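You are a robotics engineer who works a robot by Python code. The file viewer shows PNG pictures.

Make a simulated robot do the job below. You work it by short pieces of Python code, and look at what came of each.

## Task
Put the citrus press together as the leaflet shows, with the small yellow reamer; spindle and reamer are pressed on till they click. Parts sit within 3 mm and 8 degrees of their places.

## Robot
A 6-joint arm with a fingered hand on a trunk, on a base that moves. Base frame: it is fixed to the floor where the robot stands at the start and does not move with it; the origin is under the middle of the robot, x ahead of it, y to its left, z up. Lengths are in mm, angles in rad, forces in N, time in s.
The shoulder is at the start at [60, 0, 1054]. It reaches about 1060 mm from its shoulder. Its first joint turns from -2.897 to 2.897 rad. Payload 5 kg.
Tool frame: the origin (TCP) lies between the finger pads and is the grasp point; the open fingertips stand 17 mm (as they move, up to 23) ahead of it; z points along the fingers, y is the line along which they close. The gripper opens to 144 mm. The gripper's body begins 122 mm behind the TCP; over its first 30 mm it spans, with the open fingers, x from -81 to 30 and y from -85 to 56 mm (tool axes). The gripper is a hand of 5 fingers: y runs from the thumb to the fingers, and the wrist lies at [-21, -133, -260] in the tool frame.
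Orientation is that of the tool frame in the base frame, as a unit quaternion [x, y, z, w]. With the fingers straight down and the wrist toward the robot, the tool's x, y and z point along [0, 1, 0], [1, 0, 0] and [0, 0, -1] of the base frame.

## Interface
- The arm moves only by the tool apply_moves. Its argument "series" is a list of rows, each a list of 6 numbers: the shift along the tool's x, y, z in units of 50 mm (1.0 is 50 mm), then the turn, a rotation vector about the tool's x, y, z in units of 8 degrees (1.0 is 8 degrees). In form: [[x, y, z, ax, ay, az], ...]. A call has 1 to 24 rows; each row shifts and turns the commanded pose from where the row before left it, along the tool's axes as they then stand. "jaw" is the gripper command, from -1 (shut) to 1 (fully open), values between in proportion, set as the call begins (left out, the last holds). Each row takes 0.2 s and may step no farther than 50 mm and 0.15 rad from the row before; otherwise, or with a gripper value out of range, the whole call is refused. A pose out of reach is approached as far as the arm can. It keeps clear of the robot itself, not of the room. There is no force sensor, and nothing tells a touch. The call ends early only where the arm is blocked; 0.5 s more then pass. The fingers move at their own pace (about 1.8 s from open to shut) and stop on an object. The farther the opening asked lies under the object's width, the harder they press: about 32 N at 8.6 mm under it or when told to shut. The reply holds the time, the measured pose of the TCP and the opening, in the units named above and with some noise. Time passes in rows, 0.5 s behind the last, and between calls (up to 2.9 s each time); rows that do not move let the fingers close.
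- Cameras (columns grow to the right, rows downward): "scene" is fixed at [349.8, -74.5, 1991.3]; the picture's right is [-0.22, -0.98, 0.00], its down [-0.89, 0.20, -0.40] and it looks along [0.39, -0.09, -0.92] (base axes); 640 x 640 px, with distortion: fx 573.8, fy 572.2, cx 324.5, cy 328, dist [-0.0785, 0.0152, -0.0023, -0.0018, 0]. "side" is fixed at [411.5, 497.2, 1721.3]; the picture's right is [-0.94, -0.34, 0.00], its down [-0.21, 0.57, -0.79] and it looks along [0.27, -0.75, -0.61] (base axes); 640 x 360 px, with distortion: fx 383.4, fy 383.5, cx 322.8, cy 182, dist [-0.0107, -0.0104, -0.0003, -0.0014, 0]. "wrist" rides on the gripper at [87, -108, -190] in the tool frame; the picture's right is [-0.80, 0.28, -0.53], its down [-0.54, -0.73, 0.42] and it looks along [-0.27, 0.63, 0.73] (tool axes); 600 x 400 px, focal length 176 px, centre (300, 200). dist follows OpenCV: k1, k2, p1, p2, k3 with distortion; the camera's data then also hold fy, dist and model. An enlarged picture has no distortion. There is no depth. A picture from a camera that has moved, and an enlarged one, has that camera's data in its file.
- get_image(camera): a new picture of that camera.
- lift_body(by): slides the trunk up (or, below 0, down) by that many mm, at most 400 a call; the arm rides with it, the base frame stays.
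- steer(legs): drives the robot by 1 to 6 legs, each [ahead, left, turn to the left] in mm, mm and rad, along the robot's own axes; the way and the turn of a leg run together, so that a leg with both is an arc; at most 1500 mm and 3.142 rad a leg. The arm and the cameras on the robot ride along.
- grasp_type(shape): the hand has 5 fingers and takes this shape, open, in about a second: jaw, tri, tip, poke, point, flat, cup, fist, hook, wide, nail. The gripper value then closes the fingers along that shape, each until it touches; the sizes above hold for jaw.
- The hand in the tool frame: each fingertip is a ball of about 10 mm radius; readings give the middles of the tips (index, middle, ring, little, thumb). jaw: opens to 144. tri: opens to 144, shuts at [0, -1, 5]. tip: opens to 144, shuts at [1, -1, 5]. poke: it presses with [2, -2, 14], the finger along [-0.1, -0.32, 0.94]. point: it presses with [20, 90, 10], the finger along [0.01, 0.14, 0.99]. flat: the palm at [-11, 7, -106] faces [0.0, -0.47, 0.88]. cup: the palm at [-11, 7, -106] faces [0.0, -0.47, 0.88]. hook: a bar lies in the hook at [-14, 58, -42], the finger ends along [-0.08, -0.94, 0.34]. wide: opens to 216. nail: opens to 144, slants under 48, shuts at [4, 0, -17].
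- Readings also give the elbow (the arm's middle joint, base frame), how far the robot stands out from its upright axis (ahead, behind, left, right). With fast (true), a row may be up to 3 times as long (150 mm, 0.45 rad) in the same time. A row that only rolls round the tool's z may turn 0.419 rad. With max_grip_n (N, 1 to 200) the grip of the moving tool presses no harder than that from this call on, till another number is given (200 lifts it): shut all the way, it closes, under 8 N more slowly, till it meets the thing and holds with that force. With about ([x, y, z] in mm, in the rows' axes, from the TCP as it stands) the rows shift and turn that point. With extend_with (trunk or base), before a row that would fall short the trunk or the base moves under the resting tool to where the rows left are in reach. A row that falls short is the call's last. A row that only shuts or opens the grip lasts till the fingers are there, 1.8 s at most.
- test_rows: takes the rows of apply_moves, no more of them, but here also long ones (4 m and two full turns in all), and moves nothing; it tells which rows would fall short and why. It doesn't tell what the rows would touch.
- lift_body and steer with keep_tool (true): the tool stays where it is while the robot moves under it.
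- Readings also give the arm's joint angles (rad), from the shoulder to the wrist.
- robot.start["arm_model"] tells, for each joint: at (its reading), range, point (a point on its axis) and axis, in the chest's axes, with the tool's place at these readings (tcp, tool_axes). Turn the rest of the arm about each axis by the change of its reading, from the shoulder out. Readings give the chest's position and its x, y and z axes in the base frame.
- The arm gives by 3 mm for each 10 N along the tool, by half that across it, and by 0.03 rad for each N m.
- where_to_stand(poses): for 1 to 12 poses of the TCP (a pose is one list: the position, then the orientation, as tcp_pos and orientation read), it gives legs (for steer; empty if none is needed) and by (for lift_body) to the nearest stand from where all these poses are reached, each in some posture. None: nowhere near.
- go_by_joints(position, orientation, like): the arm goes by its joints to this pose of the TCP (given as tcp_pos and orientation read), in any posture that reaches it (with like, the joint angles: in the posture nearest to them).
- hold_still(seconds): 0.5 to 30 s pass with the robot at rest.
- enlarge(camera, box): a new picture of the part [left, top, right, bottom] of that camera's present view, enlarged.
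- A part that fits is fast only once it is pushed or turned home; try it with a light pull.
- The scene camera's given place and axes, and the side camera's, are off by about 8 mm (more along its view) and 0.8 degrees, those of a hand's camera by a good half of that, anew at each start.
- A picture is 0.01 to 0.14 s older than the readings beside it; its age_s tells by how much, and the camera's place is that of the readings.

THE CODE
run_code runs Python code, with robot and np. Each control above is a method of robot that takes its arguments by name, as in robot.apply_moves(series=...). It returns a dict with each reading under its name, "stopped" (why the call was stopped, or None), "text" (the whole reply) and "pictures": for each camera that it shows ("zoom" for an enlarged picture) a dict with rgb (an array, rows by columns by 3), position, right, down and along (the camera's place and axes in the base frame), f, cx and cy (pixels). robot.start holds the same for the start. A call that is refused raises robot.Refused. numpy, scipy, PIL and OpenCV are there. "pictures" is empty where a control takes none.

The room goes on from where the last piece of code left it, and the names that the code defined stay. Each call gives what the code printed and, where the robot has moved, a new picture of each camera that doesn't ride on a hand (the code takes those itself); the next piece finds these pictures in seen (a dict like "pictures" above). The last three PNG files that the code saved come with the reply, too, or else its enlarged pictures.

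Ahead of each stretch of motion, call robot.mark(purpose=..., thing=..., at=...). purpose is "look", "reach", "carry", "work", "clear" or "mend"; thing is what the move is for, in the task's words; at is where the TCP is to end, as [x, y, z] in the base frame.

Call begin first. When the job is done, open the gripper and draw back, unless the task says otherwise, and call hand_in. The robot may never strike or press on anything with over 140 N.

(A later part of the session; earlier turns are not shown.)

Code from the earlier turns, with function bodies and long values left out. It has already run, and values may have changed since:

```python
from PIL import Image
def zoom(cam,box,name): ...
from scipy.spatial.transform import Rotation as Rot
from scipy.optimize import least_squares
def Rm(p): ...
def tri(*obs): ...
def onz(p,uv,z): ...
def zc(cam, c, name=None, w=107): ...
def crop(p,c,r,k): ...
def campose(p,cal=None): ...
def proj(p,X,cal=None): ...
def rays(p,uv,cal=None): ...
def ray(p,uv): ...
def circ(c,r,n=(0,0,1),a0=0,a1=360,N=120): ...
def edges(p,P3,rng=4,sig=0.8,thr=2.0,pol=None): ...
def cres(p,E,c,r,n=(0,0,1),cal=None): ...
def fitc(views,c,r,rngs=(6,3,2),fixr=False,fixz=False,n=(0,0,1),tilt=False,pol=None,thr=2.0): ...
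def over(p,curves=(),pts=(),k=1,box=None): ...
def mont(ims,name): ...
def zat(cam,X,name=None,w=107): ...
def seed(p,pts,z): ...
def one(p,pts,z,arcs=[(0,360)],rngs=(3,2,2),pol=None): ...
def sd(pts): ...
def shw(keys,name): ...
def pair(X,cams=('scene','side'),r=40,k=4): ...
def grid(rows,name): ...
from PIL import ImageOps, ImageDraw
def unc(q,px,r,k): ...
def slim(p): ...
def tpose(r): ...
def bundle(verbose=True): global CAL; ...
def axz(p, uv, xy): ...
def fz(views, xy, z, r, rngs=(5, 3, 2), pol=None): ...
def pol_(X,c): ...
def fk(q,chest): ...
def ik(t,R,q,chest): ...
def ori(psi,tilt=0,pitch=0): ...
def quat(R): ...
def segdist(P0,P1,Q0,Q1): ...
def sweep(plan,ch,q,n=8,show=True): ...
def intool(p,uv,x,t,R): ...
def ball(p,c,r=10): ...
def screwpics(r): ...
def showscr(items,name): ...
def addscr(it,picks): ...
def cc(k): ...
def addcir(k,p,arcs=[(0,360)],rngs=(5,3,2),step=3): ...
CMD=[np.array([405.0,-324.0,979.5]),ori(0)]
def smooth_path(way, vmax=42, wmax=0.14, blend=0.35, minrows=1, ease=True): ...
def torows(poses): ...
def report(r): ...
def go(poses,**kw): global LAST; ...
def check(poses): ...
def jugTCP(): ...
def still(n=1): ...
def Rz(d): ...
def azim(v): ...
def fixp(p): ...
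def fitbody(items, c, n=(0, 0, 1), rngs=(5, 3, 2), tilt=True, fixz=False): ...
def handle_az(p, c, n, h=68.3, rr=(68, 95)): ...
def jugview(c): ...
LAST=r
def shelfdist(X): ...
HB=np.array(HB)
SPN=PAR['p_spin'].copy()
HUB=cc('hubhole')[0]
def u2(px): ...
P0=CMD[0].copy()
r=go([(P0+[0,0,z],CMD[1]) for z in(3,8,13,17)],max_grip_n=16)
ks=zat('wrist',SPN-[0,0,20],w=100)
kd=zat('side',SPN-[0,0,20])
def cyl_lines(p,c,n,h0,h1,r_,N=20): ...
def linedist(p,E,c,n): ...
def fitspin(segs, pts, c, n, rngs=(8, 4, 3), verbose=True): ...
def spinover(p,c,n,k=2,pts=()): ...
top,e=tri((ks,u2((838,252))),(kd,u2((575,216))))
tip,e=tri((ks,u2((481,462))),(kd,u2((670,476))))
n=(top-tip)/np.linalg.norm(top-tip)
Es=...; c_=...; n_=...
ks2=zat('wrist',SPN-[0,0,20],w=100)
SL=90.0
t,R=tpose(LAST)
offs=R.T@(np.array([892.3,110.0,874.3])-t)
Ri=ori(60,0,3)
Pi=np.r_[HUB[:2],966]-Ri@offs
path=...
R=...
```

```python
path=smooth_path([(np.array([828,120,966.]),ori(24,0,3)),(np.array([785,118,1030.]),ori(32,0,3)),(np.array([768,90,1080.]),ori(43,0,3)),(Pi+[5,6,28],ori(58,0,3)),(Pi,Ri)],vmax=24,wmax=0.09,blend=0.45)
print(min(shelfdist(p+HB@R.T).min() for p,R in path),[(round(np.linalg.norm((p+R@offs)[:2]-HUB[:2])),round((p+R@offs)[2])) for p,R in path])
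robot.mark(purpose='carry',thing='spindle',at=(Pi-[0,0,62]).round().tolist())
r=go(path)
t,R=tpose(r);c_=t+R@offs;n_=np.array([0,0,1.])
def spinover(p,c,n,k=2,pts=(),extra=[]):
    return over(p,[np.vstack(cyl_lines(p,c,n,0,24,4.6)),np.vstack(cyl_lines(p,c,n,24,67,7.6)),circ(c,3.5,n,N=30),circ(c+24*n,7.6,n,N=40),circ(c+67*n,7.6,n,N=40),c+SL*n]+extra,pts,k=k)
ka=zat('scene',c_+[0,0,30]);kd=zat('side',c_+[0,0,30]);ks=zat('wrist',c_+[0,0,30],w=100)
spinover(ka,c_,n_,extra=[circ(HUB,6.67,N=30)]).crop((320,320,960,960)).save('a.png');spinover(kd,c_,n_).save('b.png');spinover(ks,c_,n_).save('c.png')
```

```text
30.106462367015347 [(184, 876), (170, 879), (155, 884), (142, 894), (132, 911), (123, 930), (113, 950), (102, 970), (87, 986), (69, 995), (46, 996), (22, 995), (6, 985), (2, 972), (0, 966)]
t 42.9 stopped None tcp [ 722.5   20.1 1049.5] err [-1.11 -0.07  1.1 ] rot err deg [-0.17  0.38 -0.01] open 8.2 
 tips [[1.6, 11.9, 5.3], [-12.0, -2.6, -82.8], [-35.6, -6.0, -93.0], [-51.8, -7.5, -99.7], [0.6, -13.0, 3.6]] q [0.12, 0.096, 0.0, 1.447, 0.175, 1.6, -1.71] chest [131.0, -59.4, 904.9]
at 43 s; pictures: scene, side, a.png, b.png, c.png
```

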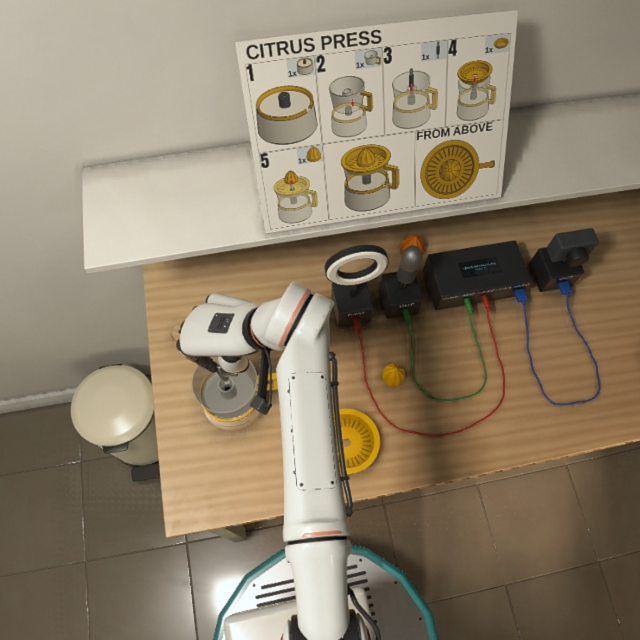

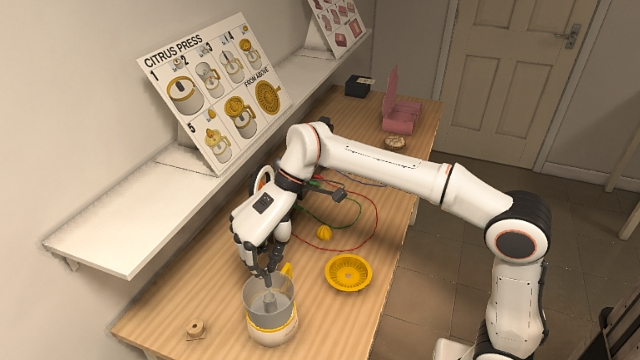

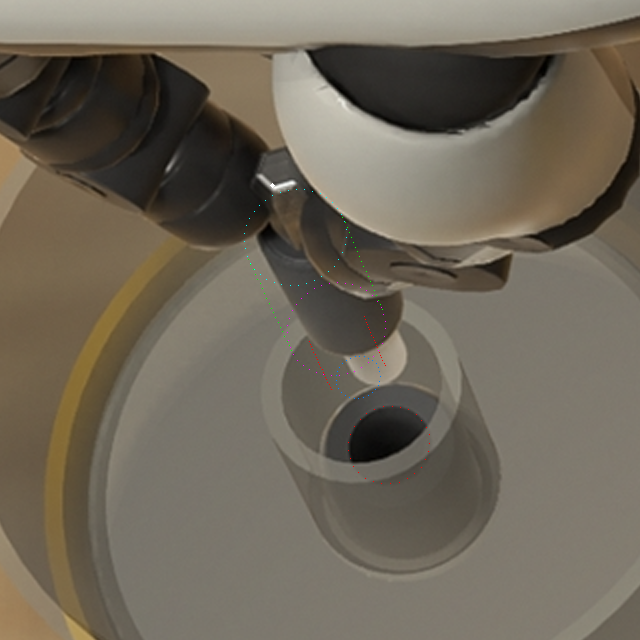

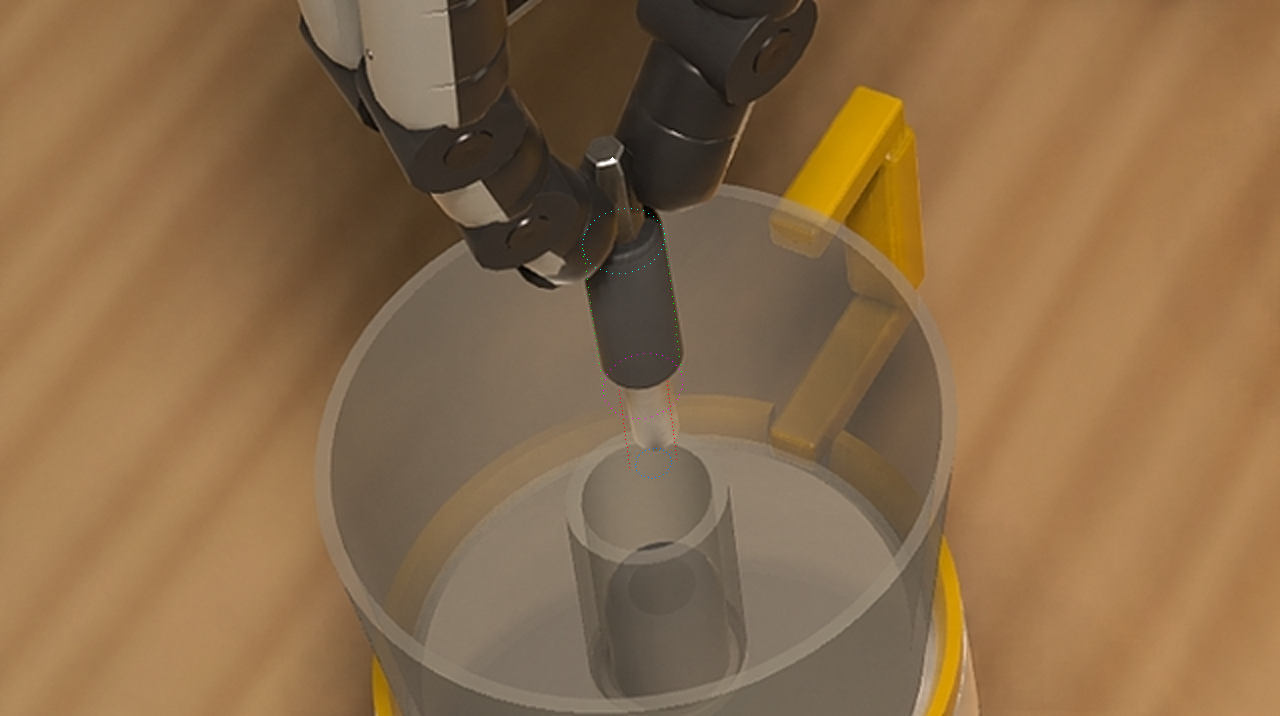

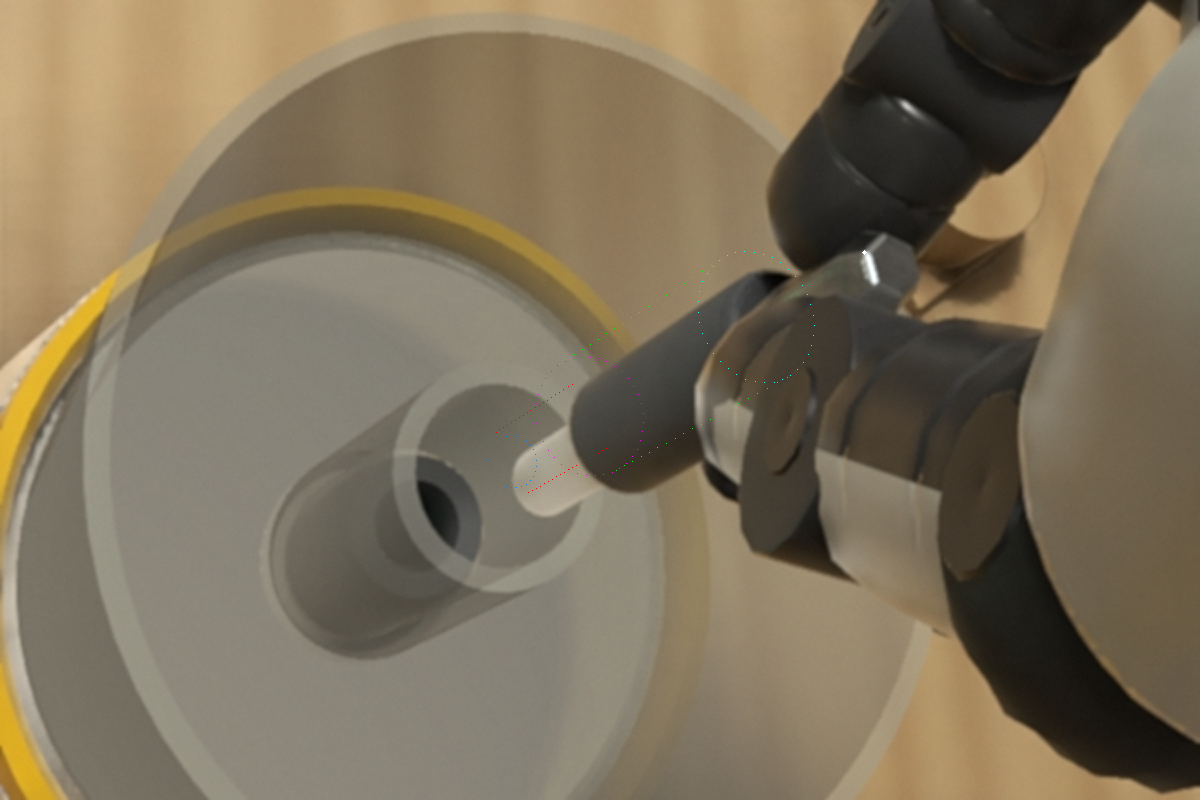

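```python
def wfix(p):
    # re-place a wrist picture on the jug (rim, tube) by a small shift
    its=[(75.2,62.0,[(-60,200)],None),(55.2,15.9,[(0,360)],(-1,-1,-1)),(55.2,12.8,[(0,360)],(1,1,1))]
    q=dict(p)
    for rg in(8,4,2):
        Es=[np.vstack([edges(q,circ(JUG+[0,0,h],r_,(0,0,1),a0,a1,int((a1-a0)/3)),rg,pol=pl,thr=1.5) for a0,a1 in arcs]) for h,r_,arcs,pl in its]
        def f(x):
            q2=dict(p);q2['position']=np.array(p['position'])+x
            return np.concatenate([cres(q2,E,JUG+[0,0,i[0]],i[1]) for i,E in zip(its,Es) if len(E)]+[x*0.3])
        s=least_squares(f,np.array(q['position'])-p['position'],loss='cauchy',f_scale=0.25);q['position']=np.array(p['position'])+s.x
    print('wrist shift',s.x,np.median(np.abs(s.fun)).round(2));return q
ka2=zat('scene',c_+[0,0,30]);kd2=zat('side',c_+[0,0,30]);ks2=zat('wrist',c_+[0,0,30],w=100)
items=[(ka2,75.2,62.0,[(130,250)],None),(ka2,75.2,59.0,[(130,250)],(1,1,1)),(ka2,55.2,15.9,[(60,290)],(-1,-1,-1)),(ka2,55.2,12.8,[(60,290)],(1,1,1)),(kd2,75.2,62.0,[(0,260)],None),(kd2,55.2,12.8,[(0,360)],(1,1,1))]
JUG,_,_=fitbody(items,np.r_[HUB[:2],HUB[2]-25],tilt=False);print('hub',HUB)
ksf=wfix(ks2)
top,e=tri((ksf,u2((893,260))),(kd2,u2((604,150))));print('top',top,e)
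tip,e=tri((ksf,u2((543,484))),(kd2,u2((654,432))),(ka2,u2((379+320,358+320))));print('tip',tip,e,np.linalg.norm(top-tip))
n=(top-tip)/np.linalg.norm(top-tip)
def spinfit(ka,kd,ks,c,n,pts): return fitspin([(kd,4,15,4.6,(0,1)),(kd,27,50,7.6,(0,1)),(ks,3,10,4.6,(0,1)),(ks,26,35,7.6,(0,1)),(ks,35,60,7.6,(0,)),(ka,26,60,7.6,(0,))],pts,c,n,rngs=(5,3,2))
c_,n_,Es=spinfit(ka2,kd2,ksf,top-SL*n,n,[(ksf,u2((893,260)),SL),(kd2,u2((604,150)),SL)])
print('tip - hub',c_-HUB)
spinover(ka2,c_,n_,extra=[circ(HUB,6.67,N=30)]).crop((320,320,960,960)).save('a.png');spinover(kd2,c_,n_).save('b.png');spinover(ksf,c_,n_,extra=[circ(HUB,6.67,N=30)]).save('c.png')
```

```text
fit [723.06  22.36 901.45] tilt deg [0. 0.] [(38, 0.1), (39, 0.1), (76, 0.09), (76, 0.04), (78, 0.06), (114, 0.08)]
hub [722.68  22.03 926.92]
wrist shift [-1.04 -0.05  0.12] 0.07
top [ 723.24   20.64 1057.51] [0.03, 0.03]
tip [722.33  17.63 970.9 ] [0.04, 0.17, 0.2] 86.67479741493922
tip [721.97  17.62 967.56] tilt [0.81 1.9 ] [(40, 4.63), (40, 7.88), (40, 4.63), (40, 7.7), (20, 7.65), (20, 7.71)] ptres [-0.02 -0.03 -0.03  0.03 -0.02  0.03]
tip - hub [-0.71 -4.41 40.63]
at 43 s; pictures: a.png, b.png, c.png
```

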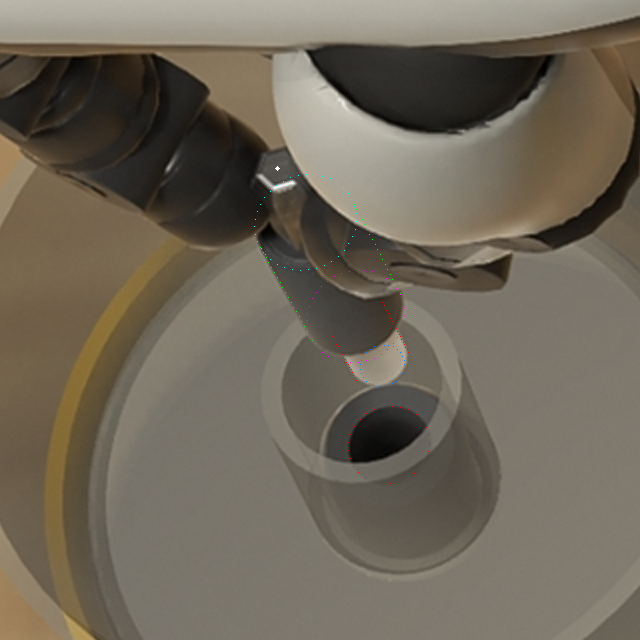

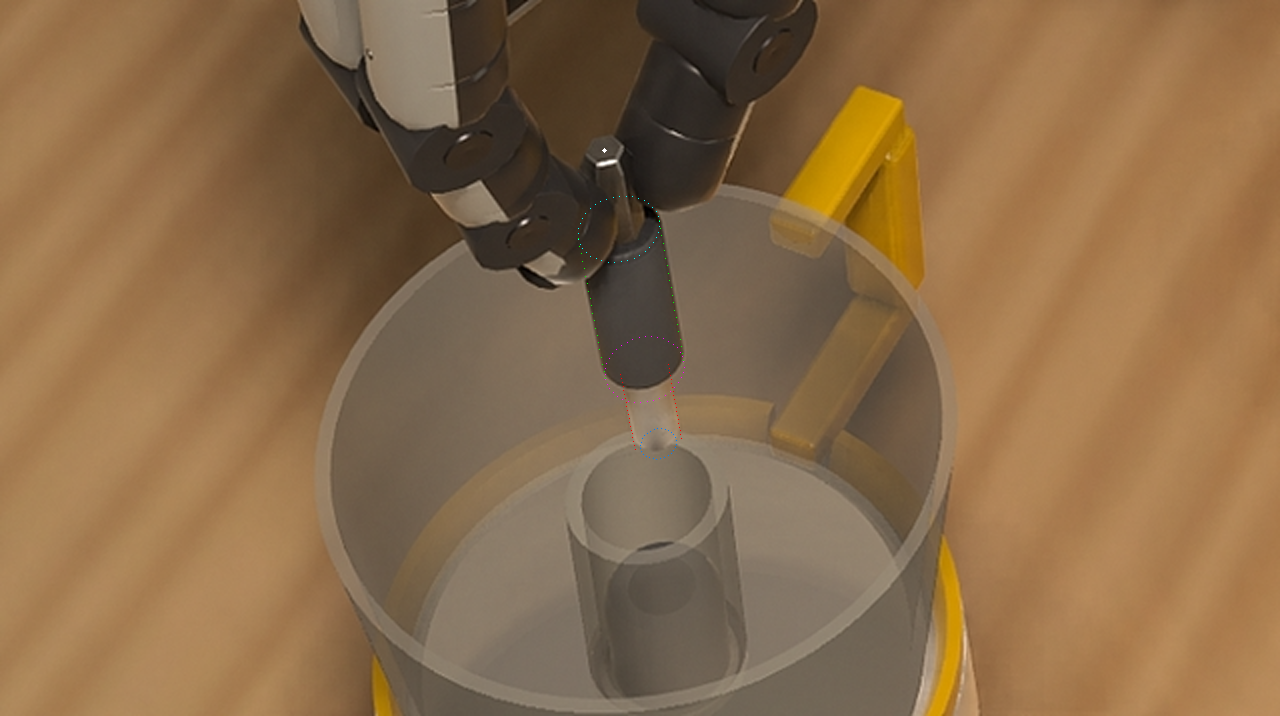

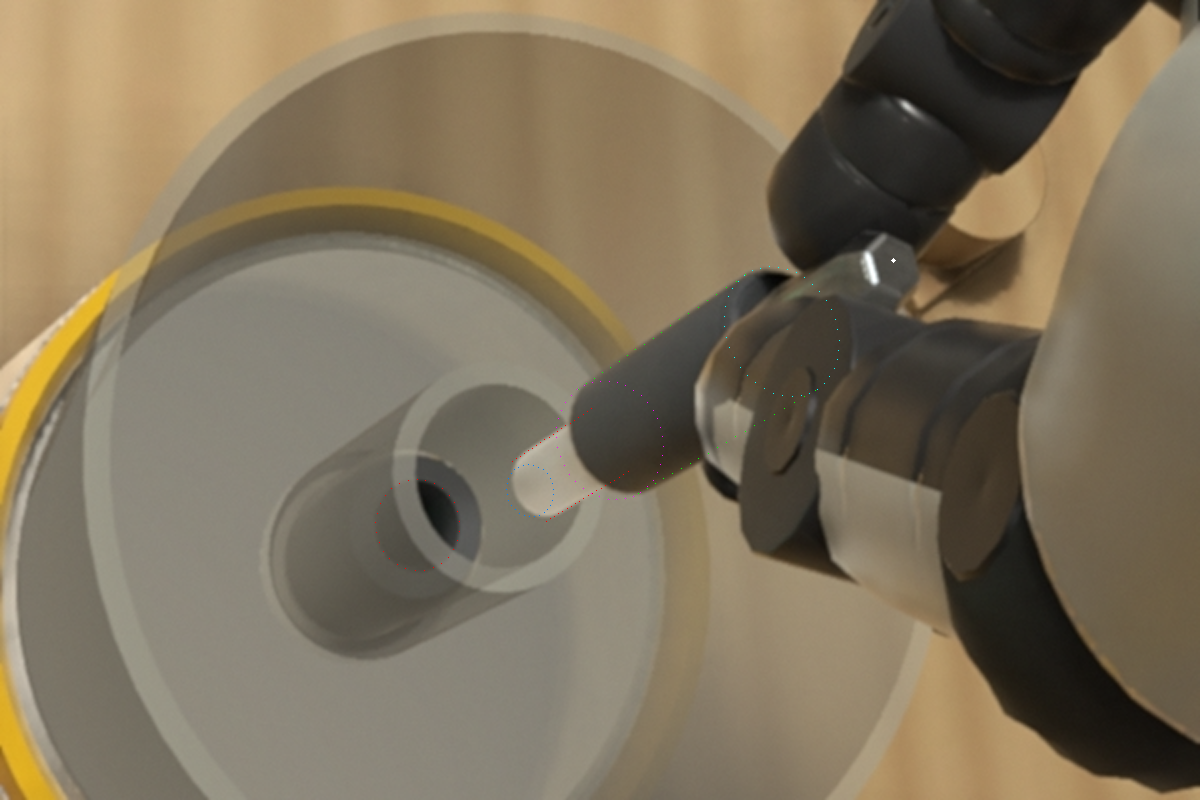

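```python
def align(c,n,target,extraR=np.eye(3)):
    # commanded pose that brings body point c to target and its axis n upright
    ax=np.cross(n,[0,0,1]);Q=extraR@Rot.from_rotvec(ax/max(np.linalg.norm(ax),1e-9)*np.arcsin(np.linalg.norm(ax))).as_matrix()
    return np.array(target)+Q@(CMD[0]-c),Q@CMD[1]
tipc=c_+2*n_
Pa,Ra=align(tipc,n_,HUB+[0,0,4])
path=smooth_path([(Pa+[0,0,28],Ra),(Pa,Ra)],vmax=10)
r=go(path)
c0_=HUB+[0,0,2];n0=np.array([0,0,1.])
ka=zat('scene',c0_+[0,0,40]);kd=zat('side',c0_+[0,0,40]);ks=zat('wrist',c0_+[0,0,50],w=100);ksf=wfix(ks)
def spinfit2(ka,kd,ks,c,n,pts=[]): return fitspin([(kd,40,52,7.6,(0,1)),(ks,36,42,7.6,(0,1)),(ks,42,60,7.6,(0,)),(ka,36,60,7.6,(0,))],pts,c,n,rngs=(6,3,2))
c_,n_,Es=spinfit2(ka,kd,ksf,c0_,n0);print('tip - hub',c_-HUB)
spinover(ka,c_,n_,extra=[circ(HUB,6.67,N=30)]).crop((320,320,960,960)).save('a.png');spinover(kd,c_,n_).save('b.png');spinover(ksf,c_,n_,extra=[circ(HUB,6.67,N=30)]).save('c.png')
```

```text
t 44.4 stopped None tcp [ 723.1   20.1 1011.2] err [-0.07 -1.79  1.38] rot err deg [-0.03  0.4  -0.03] open 8.2 
 tips [[1.6, 11.9, 5.3], [-12.0, -2.6, -82.8], [-35.6, -6.0, -93.0], [-51.8, -7.5, -99.7], [0.6, -13.0, 3.6]] q [0.138, 0.082, 0.0, 1.571, 0.276, 1.496, -1.761] chest [131.0, -59.4, 904.9]
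wrist shift [-0.77 -0.14  0.01] 0.06
tip [721.82  19.52 928.92] tilt [2.16 2.23] [(36, 7.85), (34, 7.6), (20, 7.67), (20, 7.49)] ptres []
tip - hub [-0.86 -2.5   2.  ]
at 44 s; pictures: scene, side, a.png, b.png, c.png
```

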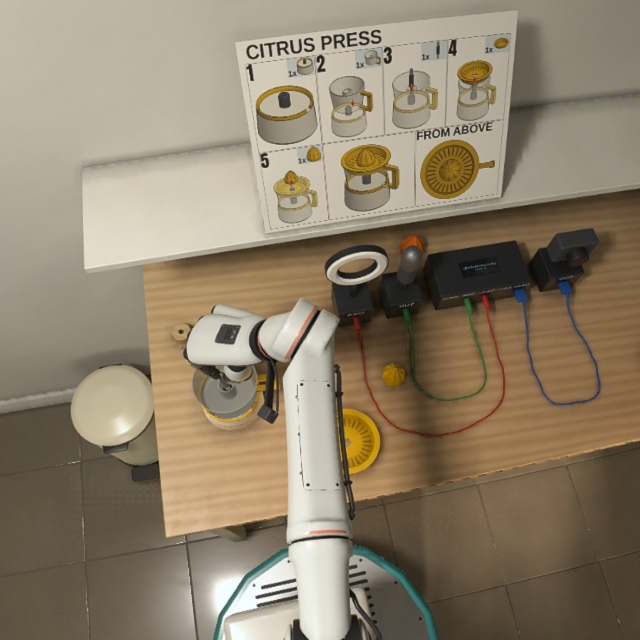

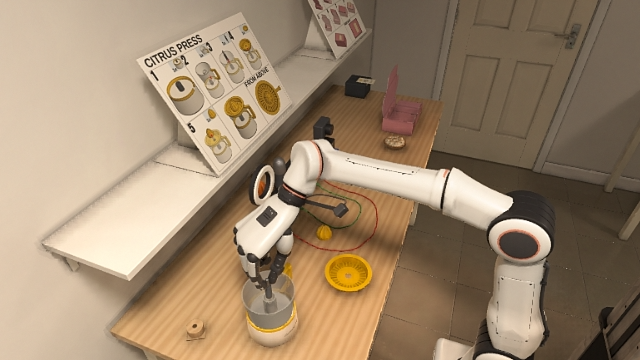

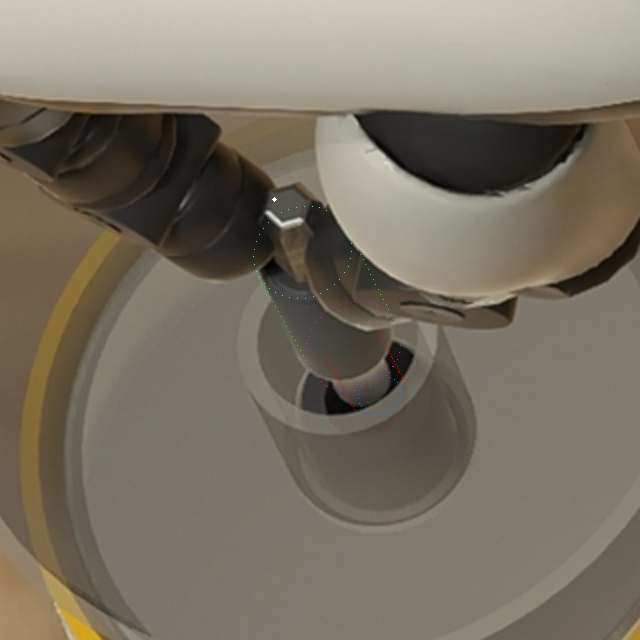

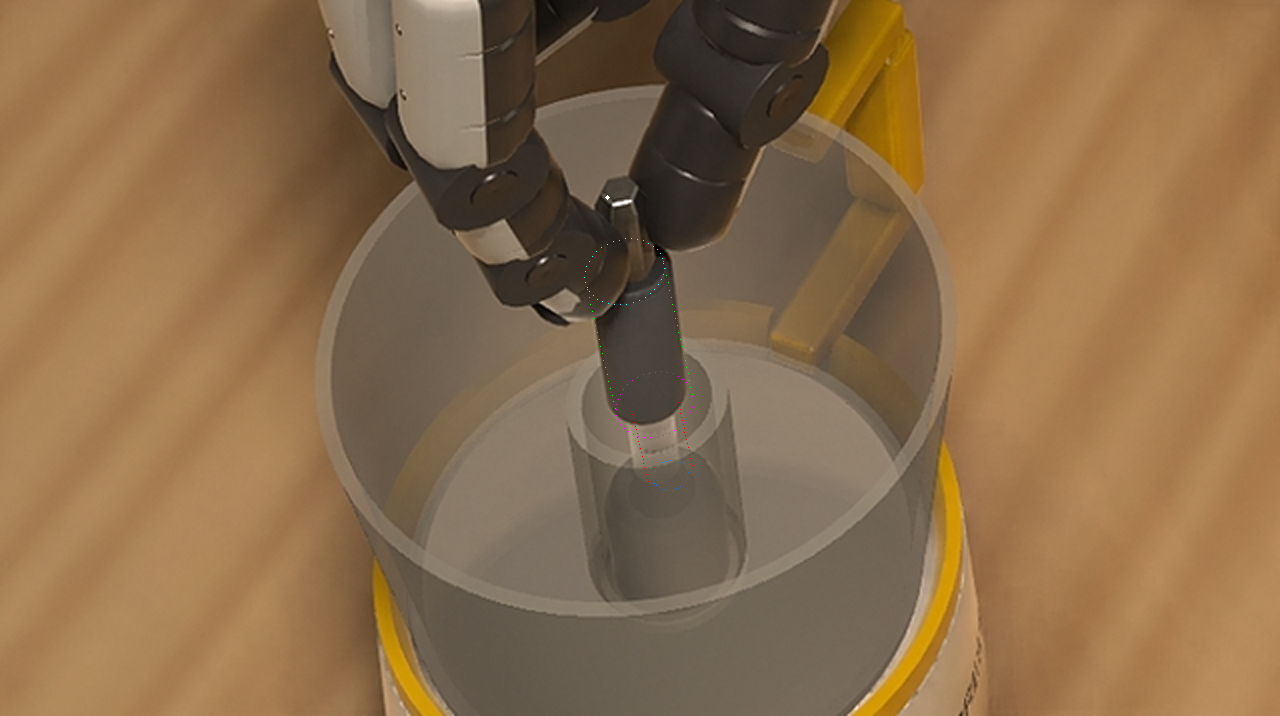

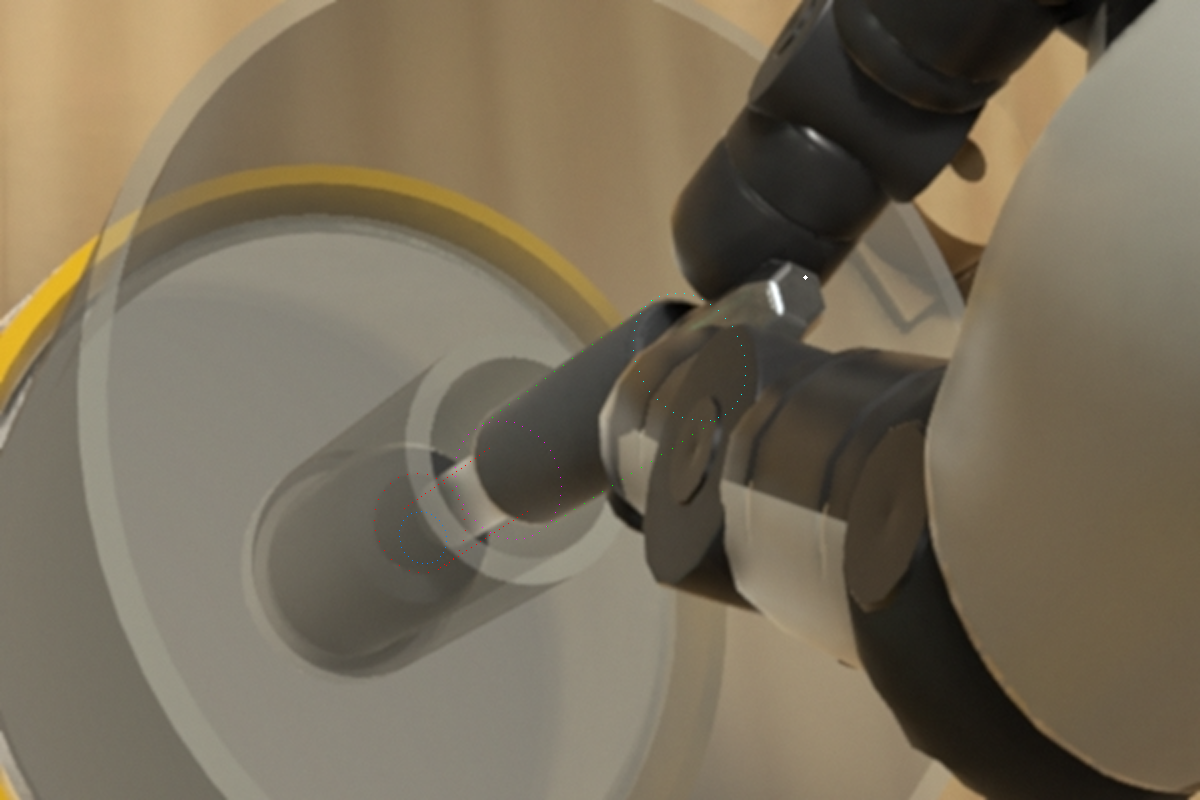

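```python
pts=[(ka,u2((287+320,204+320)),SL),(kd,u2((619,189)),SL),(ksf,u2((800,290)),SL),(ka,u2((364+320,381+320)),3.3)]
c_,n_,Es=spinfit2(ka,kd,ksf,c0_,n0,pts);print('tip - hub',c_+2*n_-HUB,'top',c_+SL*n_-HUB)
spinover(ka,c_,n_,extra=[circ(HUB,6.67,N=30)],k=4).crop((1000,900,1600,1600)).save('a.png')
```

```text
tip [723.5   21.12 929.7 ] tilt [0.01 0.19] [(40, 7.95), (35, 7.61), (20, 7.72), (20, 7.52)] ptres [-0.1   0.32 -0.01  0.01  0.1  -0.06 -0.01  0.16  0.05  0.18 -0.15  0.05]
tip - hub [ 0.82 -0.89  4.78] top [ 0.84 -0.6  92.78]
at 44 s; pictures: a.png
```

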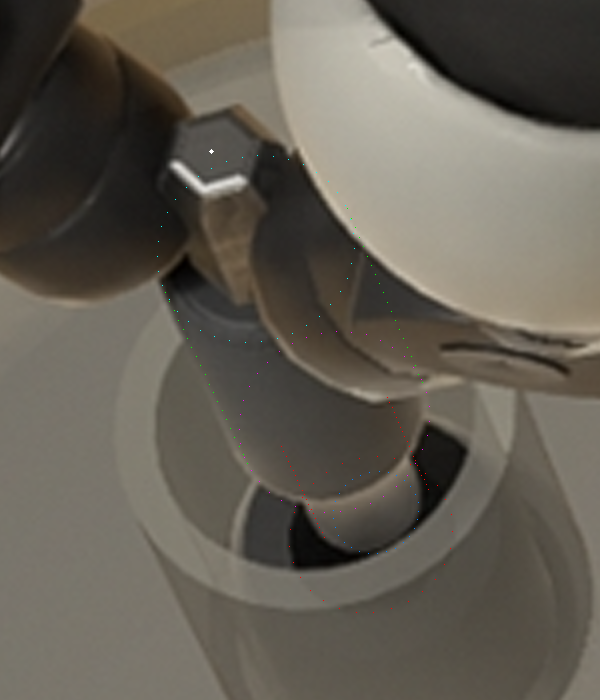

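```python
P0=CMD[0]+[-0.8,0.9,0];R1=CMD[1].copy()
robot.mark(purpose='work',thing='spindle',at=(P0-[0,0,33]).round().tolist())
r=go([(P0+[0,0,z],R1) for z in(-1,-4,-7,-10,-14,-18,-22,-25,-27)])
def spinlook(h,name='a.png'):
    X=HUB+[0,0,h];ka=zat('scene',X-[0,0,20]);kd=zat('side',X-[0,0,20]);ks=wfix(zat('wrist',X-[0,0,20],w=100))
    out=[];ims=[]
    for p in(ka,kd,ks):
        q=np.round(proj(p,X)[0]).astype(int);out.append((p,q));ims.append(crop(p,q,60,4))
    mont(ims,name);return out
def spintop(out,picks):
    X,e=tri(*[(p,unc(q,px,60,4)) for (p,q),px in zip(out,picks) if px is not None]);print('top - hub',X-HUB,e);return X
L=spinlook(92.8-27)
```

```text
t 46.8 stopped None tcp [721.9  22.7 983.2] err [-0.47 -0.09  0.38] rot err deg [-0.03  0.4  -0.03] open 8.2 
 tips [[1.6, 11.9, 5.3], [-12.0, -2.6, -82.8], [-35.6, -6.0, -93.0], [-51.8, -7.5, -99.7], [0.6, -13.0, 3.6]] q [0.136, 0.079, 0.0, 1.641, 0.316, 1.429, -1.782] chest [130.9, -59.4, 904.9]
wrist shift [-0.9  -0.25  0.76] 0.08
at 47 s; pictures: scene, side, a.png
```

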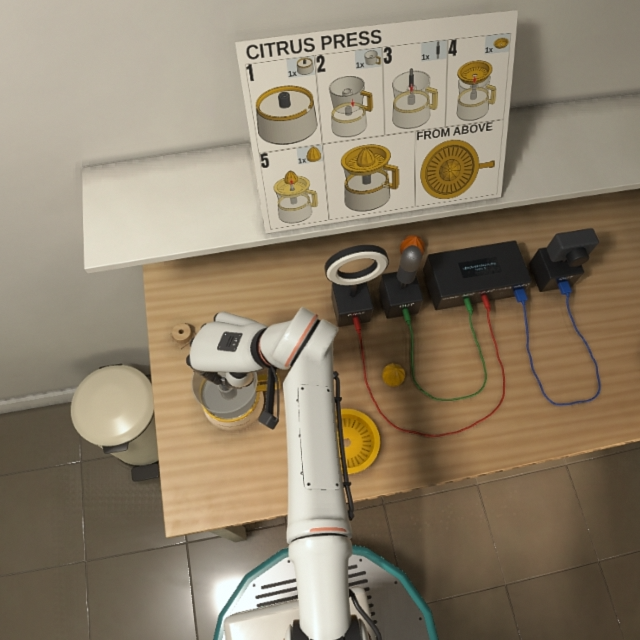

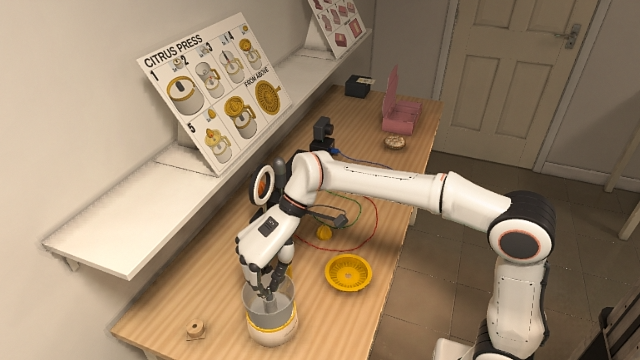

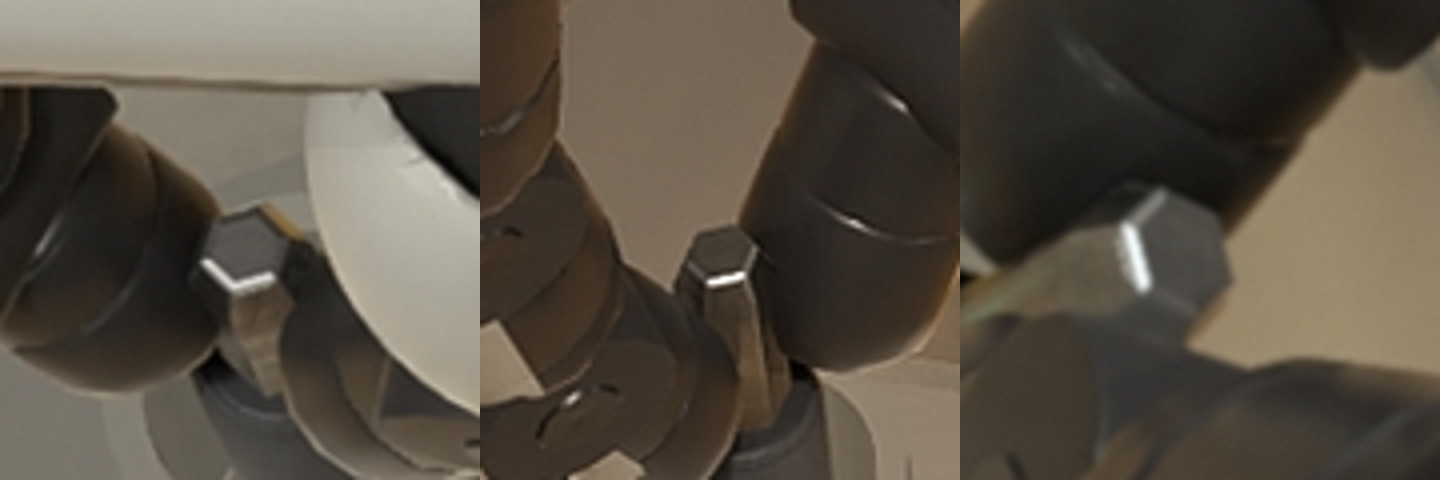

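```python
X=spintop(L,[(243,244),(242,251),(220,248)])
P0=CMD[0].copy()
r=go([(P0+[0,0,z],R1) for z in(-2,-4,-6,-8,-10,-10)])
L=spinlook(61)
```

```text
top - hub [-0.14  0.1  64.58] [0.26, 0.11, 0.28]
t 48.1 stopped None tcp [721.8  22.2 979.5] err [-0.57 -0.59  6.68] rot err deg [ 0.08 -0.1  -0.04] open 9.9 
 tips [[1.6, 11.9, 5.3], [-12.0, -2.6, -82.8], [-35.6, -6.0, -93.0], [-51.8, -7.5, -99.7], [0.6, -13.0, 3.6]] q [0.136, 0.077, 0.0, 1.655, 0.328, 1.415, -1.789] chest [130.6, -59.5, 905.5]
wrist shift [-1.96 -0.07 -0.27] 0.06
at 48 s; pictures: scene, side, a.png
```

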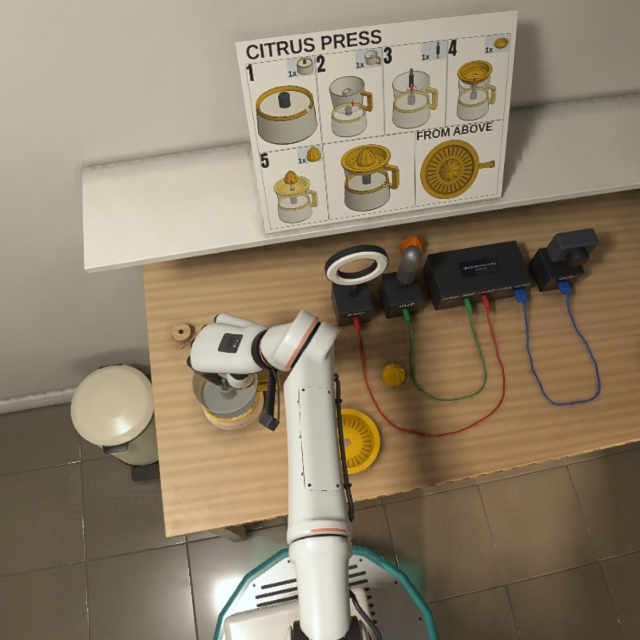

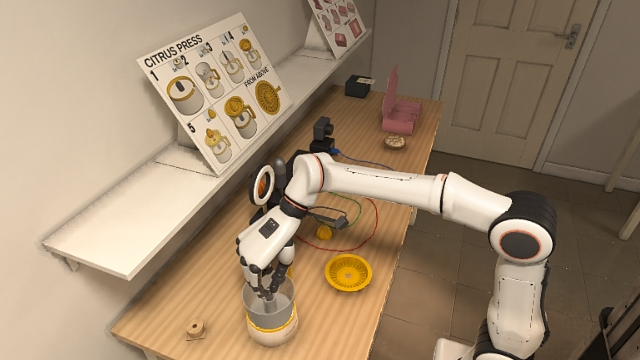

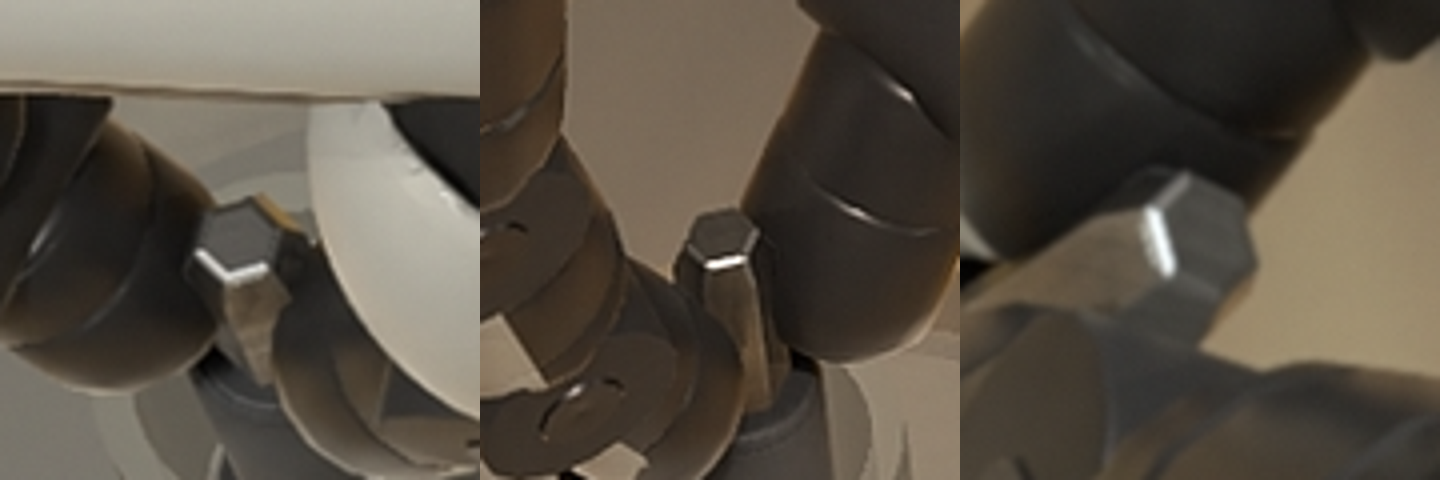

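```python
X=spintop(L,[(237,236),(241,233),(242,233)])
kd=zat('side',HUB+[0,0,15]);ks=wfix(zat('wrist',HUB+[0,0,15],w=100))
def boost(p,c,r=90,k=4):
    q=np.round(proj(p,c)[0]).astype(int);im=crop(p,q,r,k);return ImageOps.autocontrast(im,cutoff=1),q
ims=[]
for p in(kd,ks):
    im,q=boost(p,HUB+[0,0,10]);dr=ImageDraw.Draw(im)
    for C_,col in[(circ(HUB,6.67,N=24),'red'),(circ(HUB+[0,0,0.2],7.6,N=24),'lime')]:
        for u in (proj(p,C_)-q+90+.5)*4-.5: dr.point([tuple(u)],fill=col)
    ims.append(im)
mont(ims,'a.png')
```

```text
top - hub [-0.32  0.04 62.34] [0.22, 0.19, 0.36]
wrist shift [-1.97 -0.09 -0.26] 0.07
at 48 s; pictures: a.png
```

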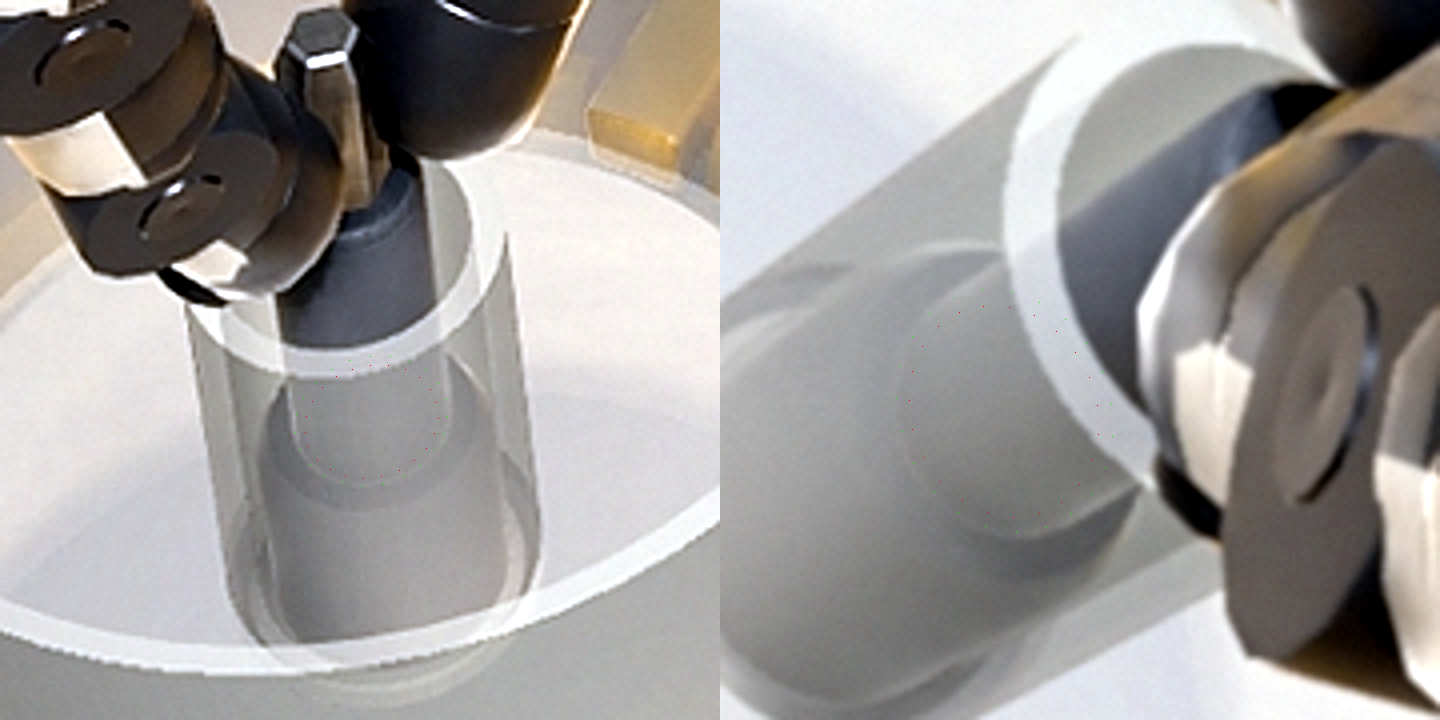

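```python
P0=CMD[0].copy()
r=go([(P0+[0,0,z],R1) for z in(-1.5,-3,-3,1,5,7)])
robot.mark(purpose='work',thing='spindle',at=(P0+[0,0,11.5]).round().tolist())
r=go([(P0+[0,0,z],R1) for z in(7,7,8.5,10,11.5)],max_grip_n=3)
L=spinlook(62.3)
```

```text
t 49.6 stopped None tcp [721.8  22.1 981. ] err [-0.57 -0.69  1.18] rot err deg [-0.03  0.4  -0.03] open 10.0 
 tips [[1.6, 11.9, 5.3], [-12.0, -2.6, -82.8], [-35.6, -6.0, -93.0], [-51.8, -7.5, -99.7], [0.6, -13.0, 3.6]] q [0.136, 0.079, 0.0, 1.649, 0.321, 1.422, -1.785] chest [131.1, -59.3, 905.2]
t 50.8 stopped None tcp [721.9  22.7 983.5] err [-0.47 -0.09 -0.82] rot err deg [-0.03  0.41 -0.14] open 9.1 
 tips [[0.7, 12.3, 5.9], [-11.4, -4.8, -78.4], [-35.8, -8.4, -87.6], [-52.2, -9.4, -96.1], [1.1, -15.0, 4.3]] q [0.134, 0.079, 0.0, 1.641, 0.314, 1.431, -1.78] chest [131.0, -59.3, 905.3]
wrist shift [-1.89  0.3   0.52] 0.07
at 51 s; pictures: scene, side, a.png
```

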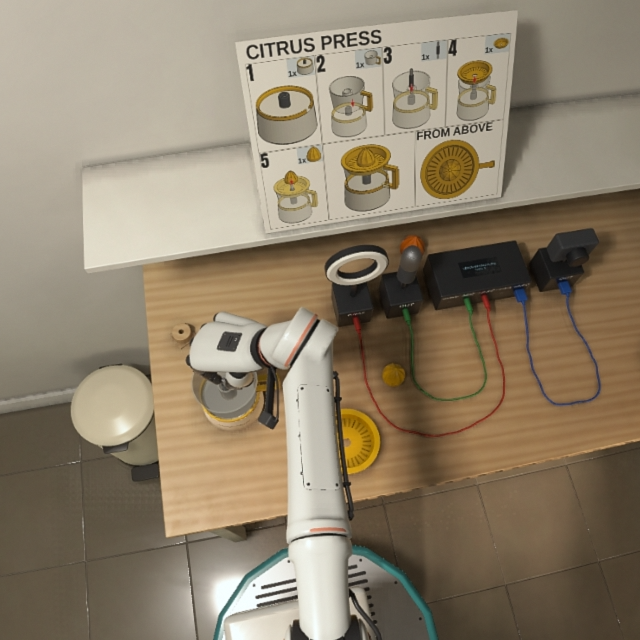

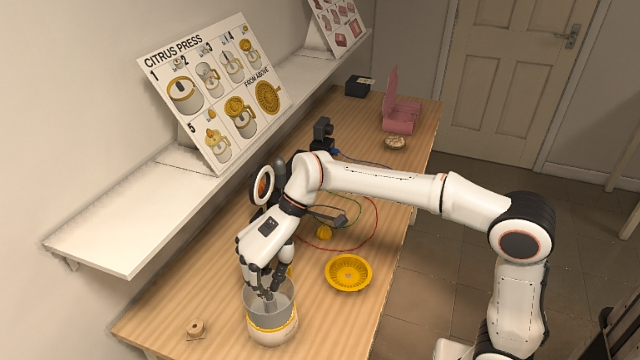

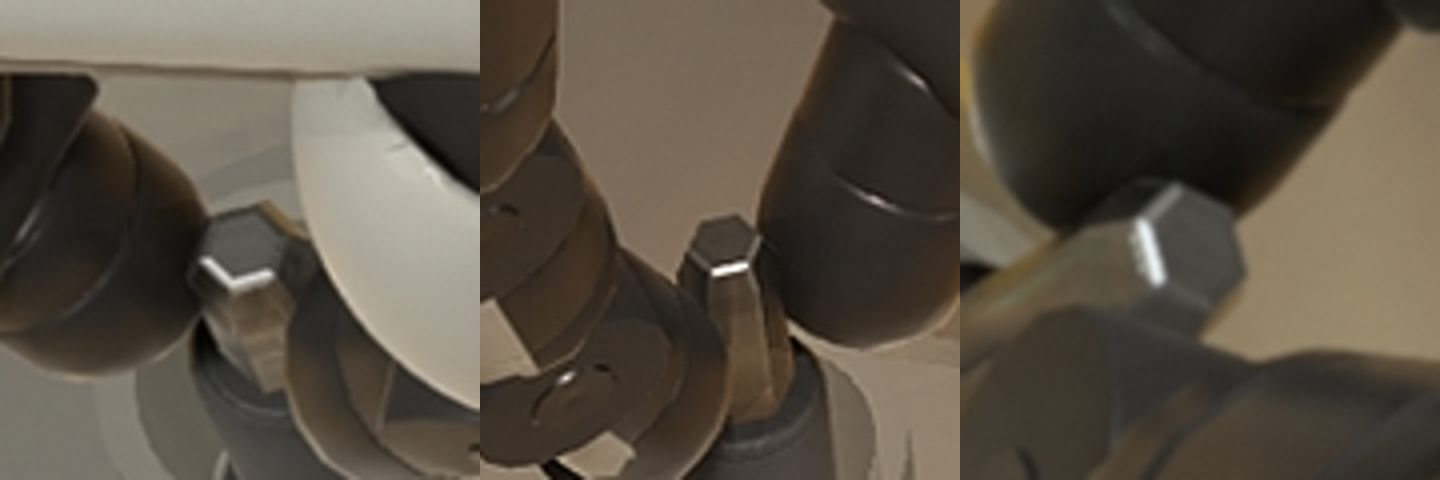

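```python
SPT=spintop(L,[(241,241),(244,240),(232,240)])
STR=cc('flange')[0];Rt=ori(58,0,0.6)
GT=STR+[0,0,-1.7+4.8];preT=GT+[0,0,42]
P0=CMD[0].copy()
path=still(1)+smooth_path([(P0+[0,0,45],ori(60,0,3)),(np.array([650,-90,1015.]),Rt),(preT+[3,5,25],Rt),(preT,Rt)],vmax=36,blend=0.4)
path[0]=(P0+[0,0,0.5],path[0][1]);check(path)
print([p.round().tolist() for p,_ in path])
```

```text
top - hub [-0.18  0.02 62.44] [0.28, 0.17, 0.4]
rows 13 qmin [ 0.12 -0.06  0.    1.54  0.15  1.42 -2.32  0.  ] qmax [ 0.64  0.08  0.    1.92  0.32  1.68 -1.73  0.  ] maxstep 0.08 shelf hand/wrist [101.94 231.74]
every row is in reach
fingertips at the last pose, as now bent (base frame): [[596.0, -178.0, 903.0], [597.0, -201.0, 987.0], [616.0, -216.0, 996.0], [628.0, -226.0, 1004.0], [581.0, -202.0, 904.0]]
[[722.0, 23.0, 985.0], [722.0, 23.0, 998.0], [721.0, 20.0, 1022.0], [706.0, -2.0, 1026.0], [688.0, -31.0, 1023.0], [670.0, -59.0, 1018.0], [653.0, -86.0, 1009.0], [637.0, -111.0, 995.0], [623.0, -135.0, 976.0], [609.0, -158.0, 956.0], [595.0, -181.0, 935.0], [591.0, -187.0, 917.0], [590.0, -189.0, 908.0]]
at 51 s; pictures: scene, side
```

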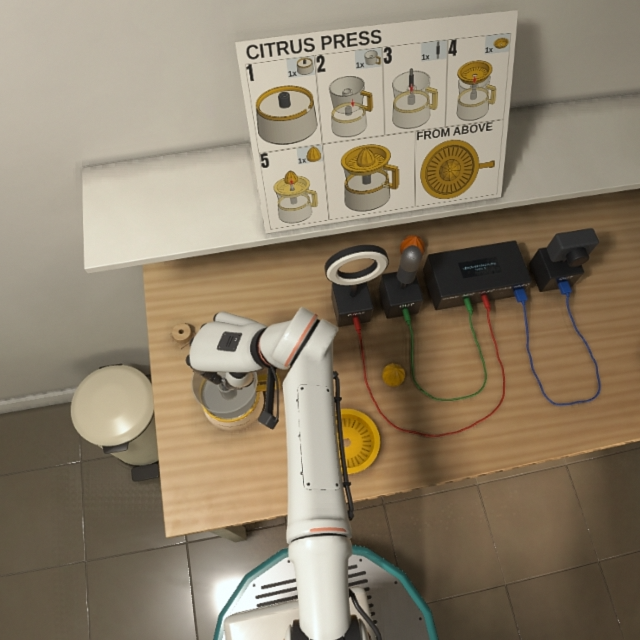

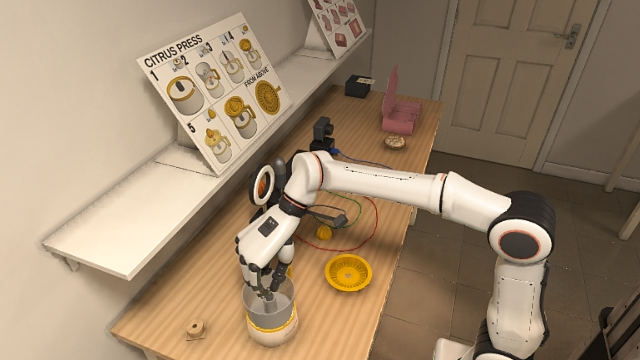

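```python
robot.mark(purpose='clear',thing='spindle',at=(P0+[0,0,45]).round().tolist())
full=[(P0+[0,0,4],CMD[1].copy())]+smooth_path([(P0+[0,0,48],ori(60,0,3)),(np.array([648,-95,1022.]),Rt),(preT+[3,5,25],Rt),(preT,Rt)],vmax=36,blend=0.4)
robot.mark(purpose='reach',thing='strainer',at=GT.round().tolist())
r=go(full,jaw=1,max_grip_n=18)
r=robot.grasp_type(shape='tri');LAST=r;report(r)
t,R=tpose(r);tips=[t+R@np.array(x) for x in r['fingertips']]
ks=zat('wrist',STR,w=160);kd=zat('side',STR+[0,0,15]);ka=zat('scene',HUB+[0,0,30])
over(ks,[circ(*cc('flange')),circ(*cc('flangein'))],k=2).save('a.png')
mont([over(ka,[circ(JUG+[0,0,75.2],62),SPT]),over(kd,[circ(*cc('flange'))]+[ball(kd,tips[i]) for i in(0,1,4)])],'b.png')
```

```text
t 54.4 stopped None tcp [ 588.9 -188.8  908.7] err [-1.27 -0.17  0.35] rot err deg [-0.21  0.11  0.31] open 144.3 
 tips [[0.2, 82.0, 4.2], [-12.6, -5.3, -67.5], [-35.6, -9.7, -79.3], [-51.0, -12.5, -88.0], [0.4, -84.1, 3.0]] q [0.634, -0.031, 0.0, 1.92, 0.175, 1.635, -2.318] chest [130.6, -59.7, 905.4]
t 55.3 stopped None tcp [ 588.8 -188.6  908.6] err [-1.37  0.03  0.25] rot err deg [-0.21  0.11  0.31] open 137.6 
 tips [[12.4, 80.2, 5.2], [-13.6, 72.9, 5.3], [-35.6, -9.7, -79.3], [-51.0, -12.5, -88.0], [0.4, -84.1, 3.0]] q [0.634, -0.031, 0.0, 1.92, 0.175, 1.637, -2.32] chest [130.6, -59.7, 905.4]
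at 55 s; pictures: scene, side, a.png, b.png
```

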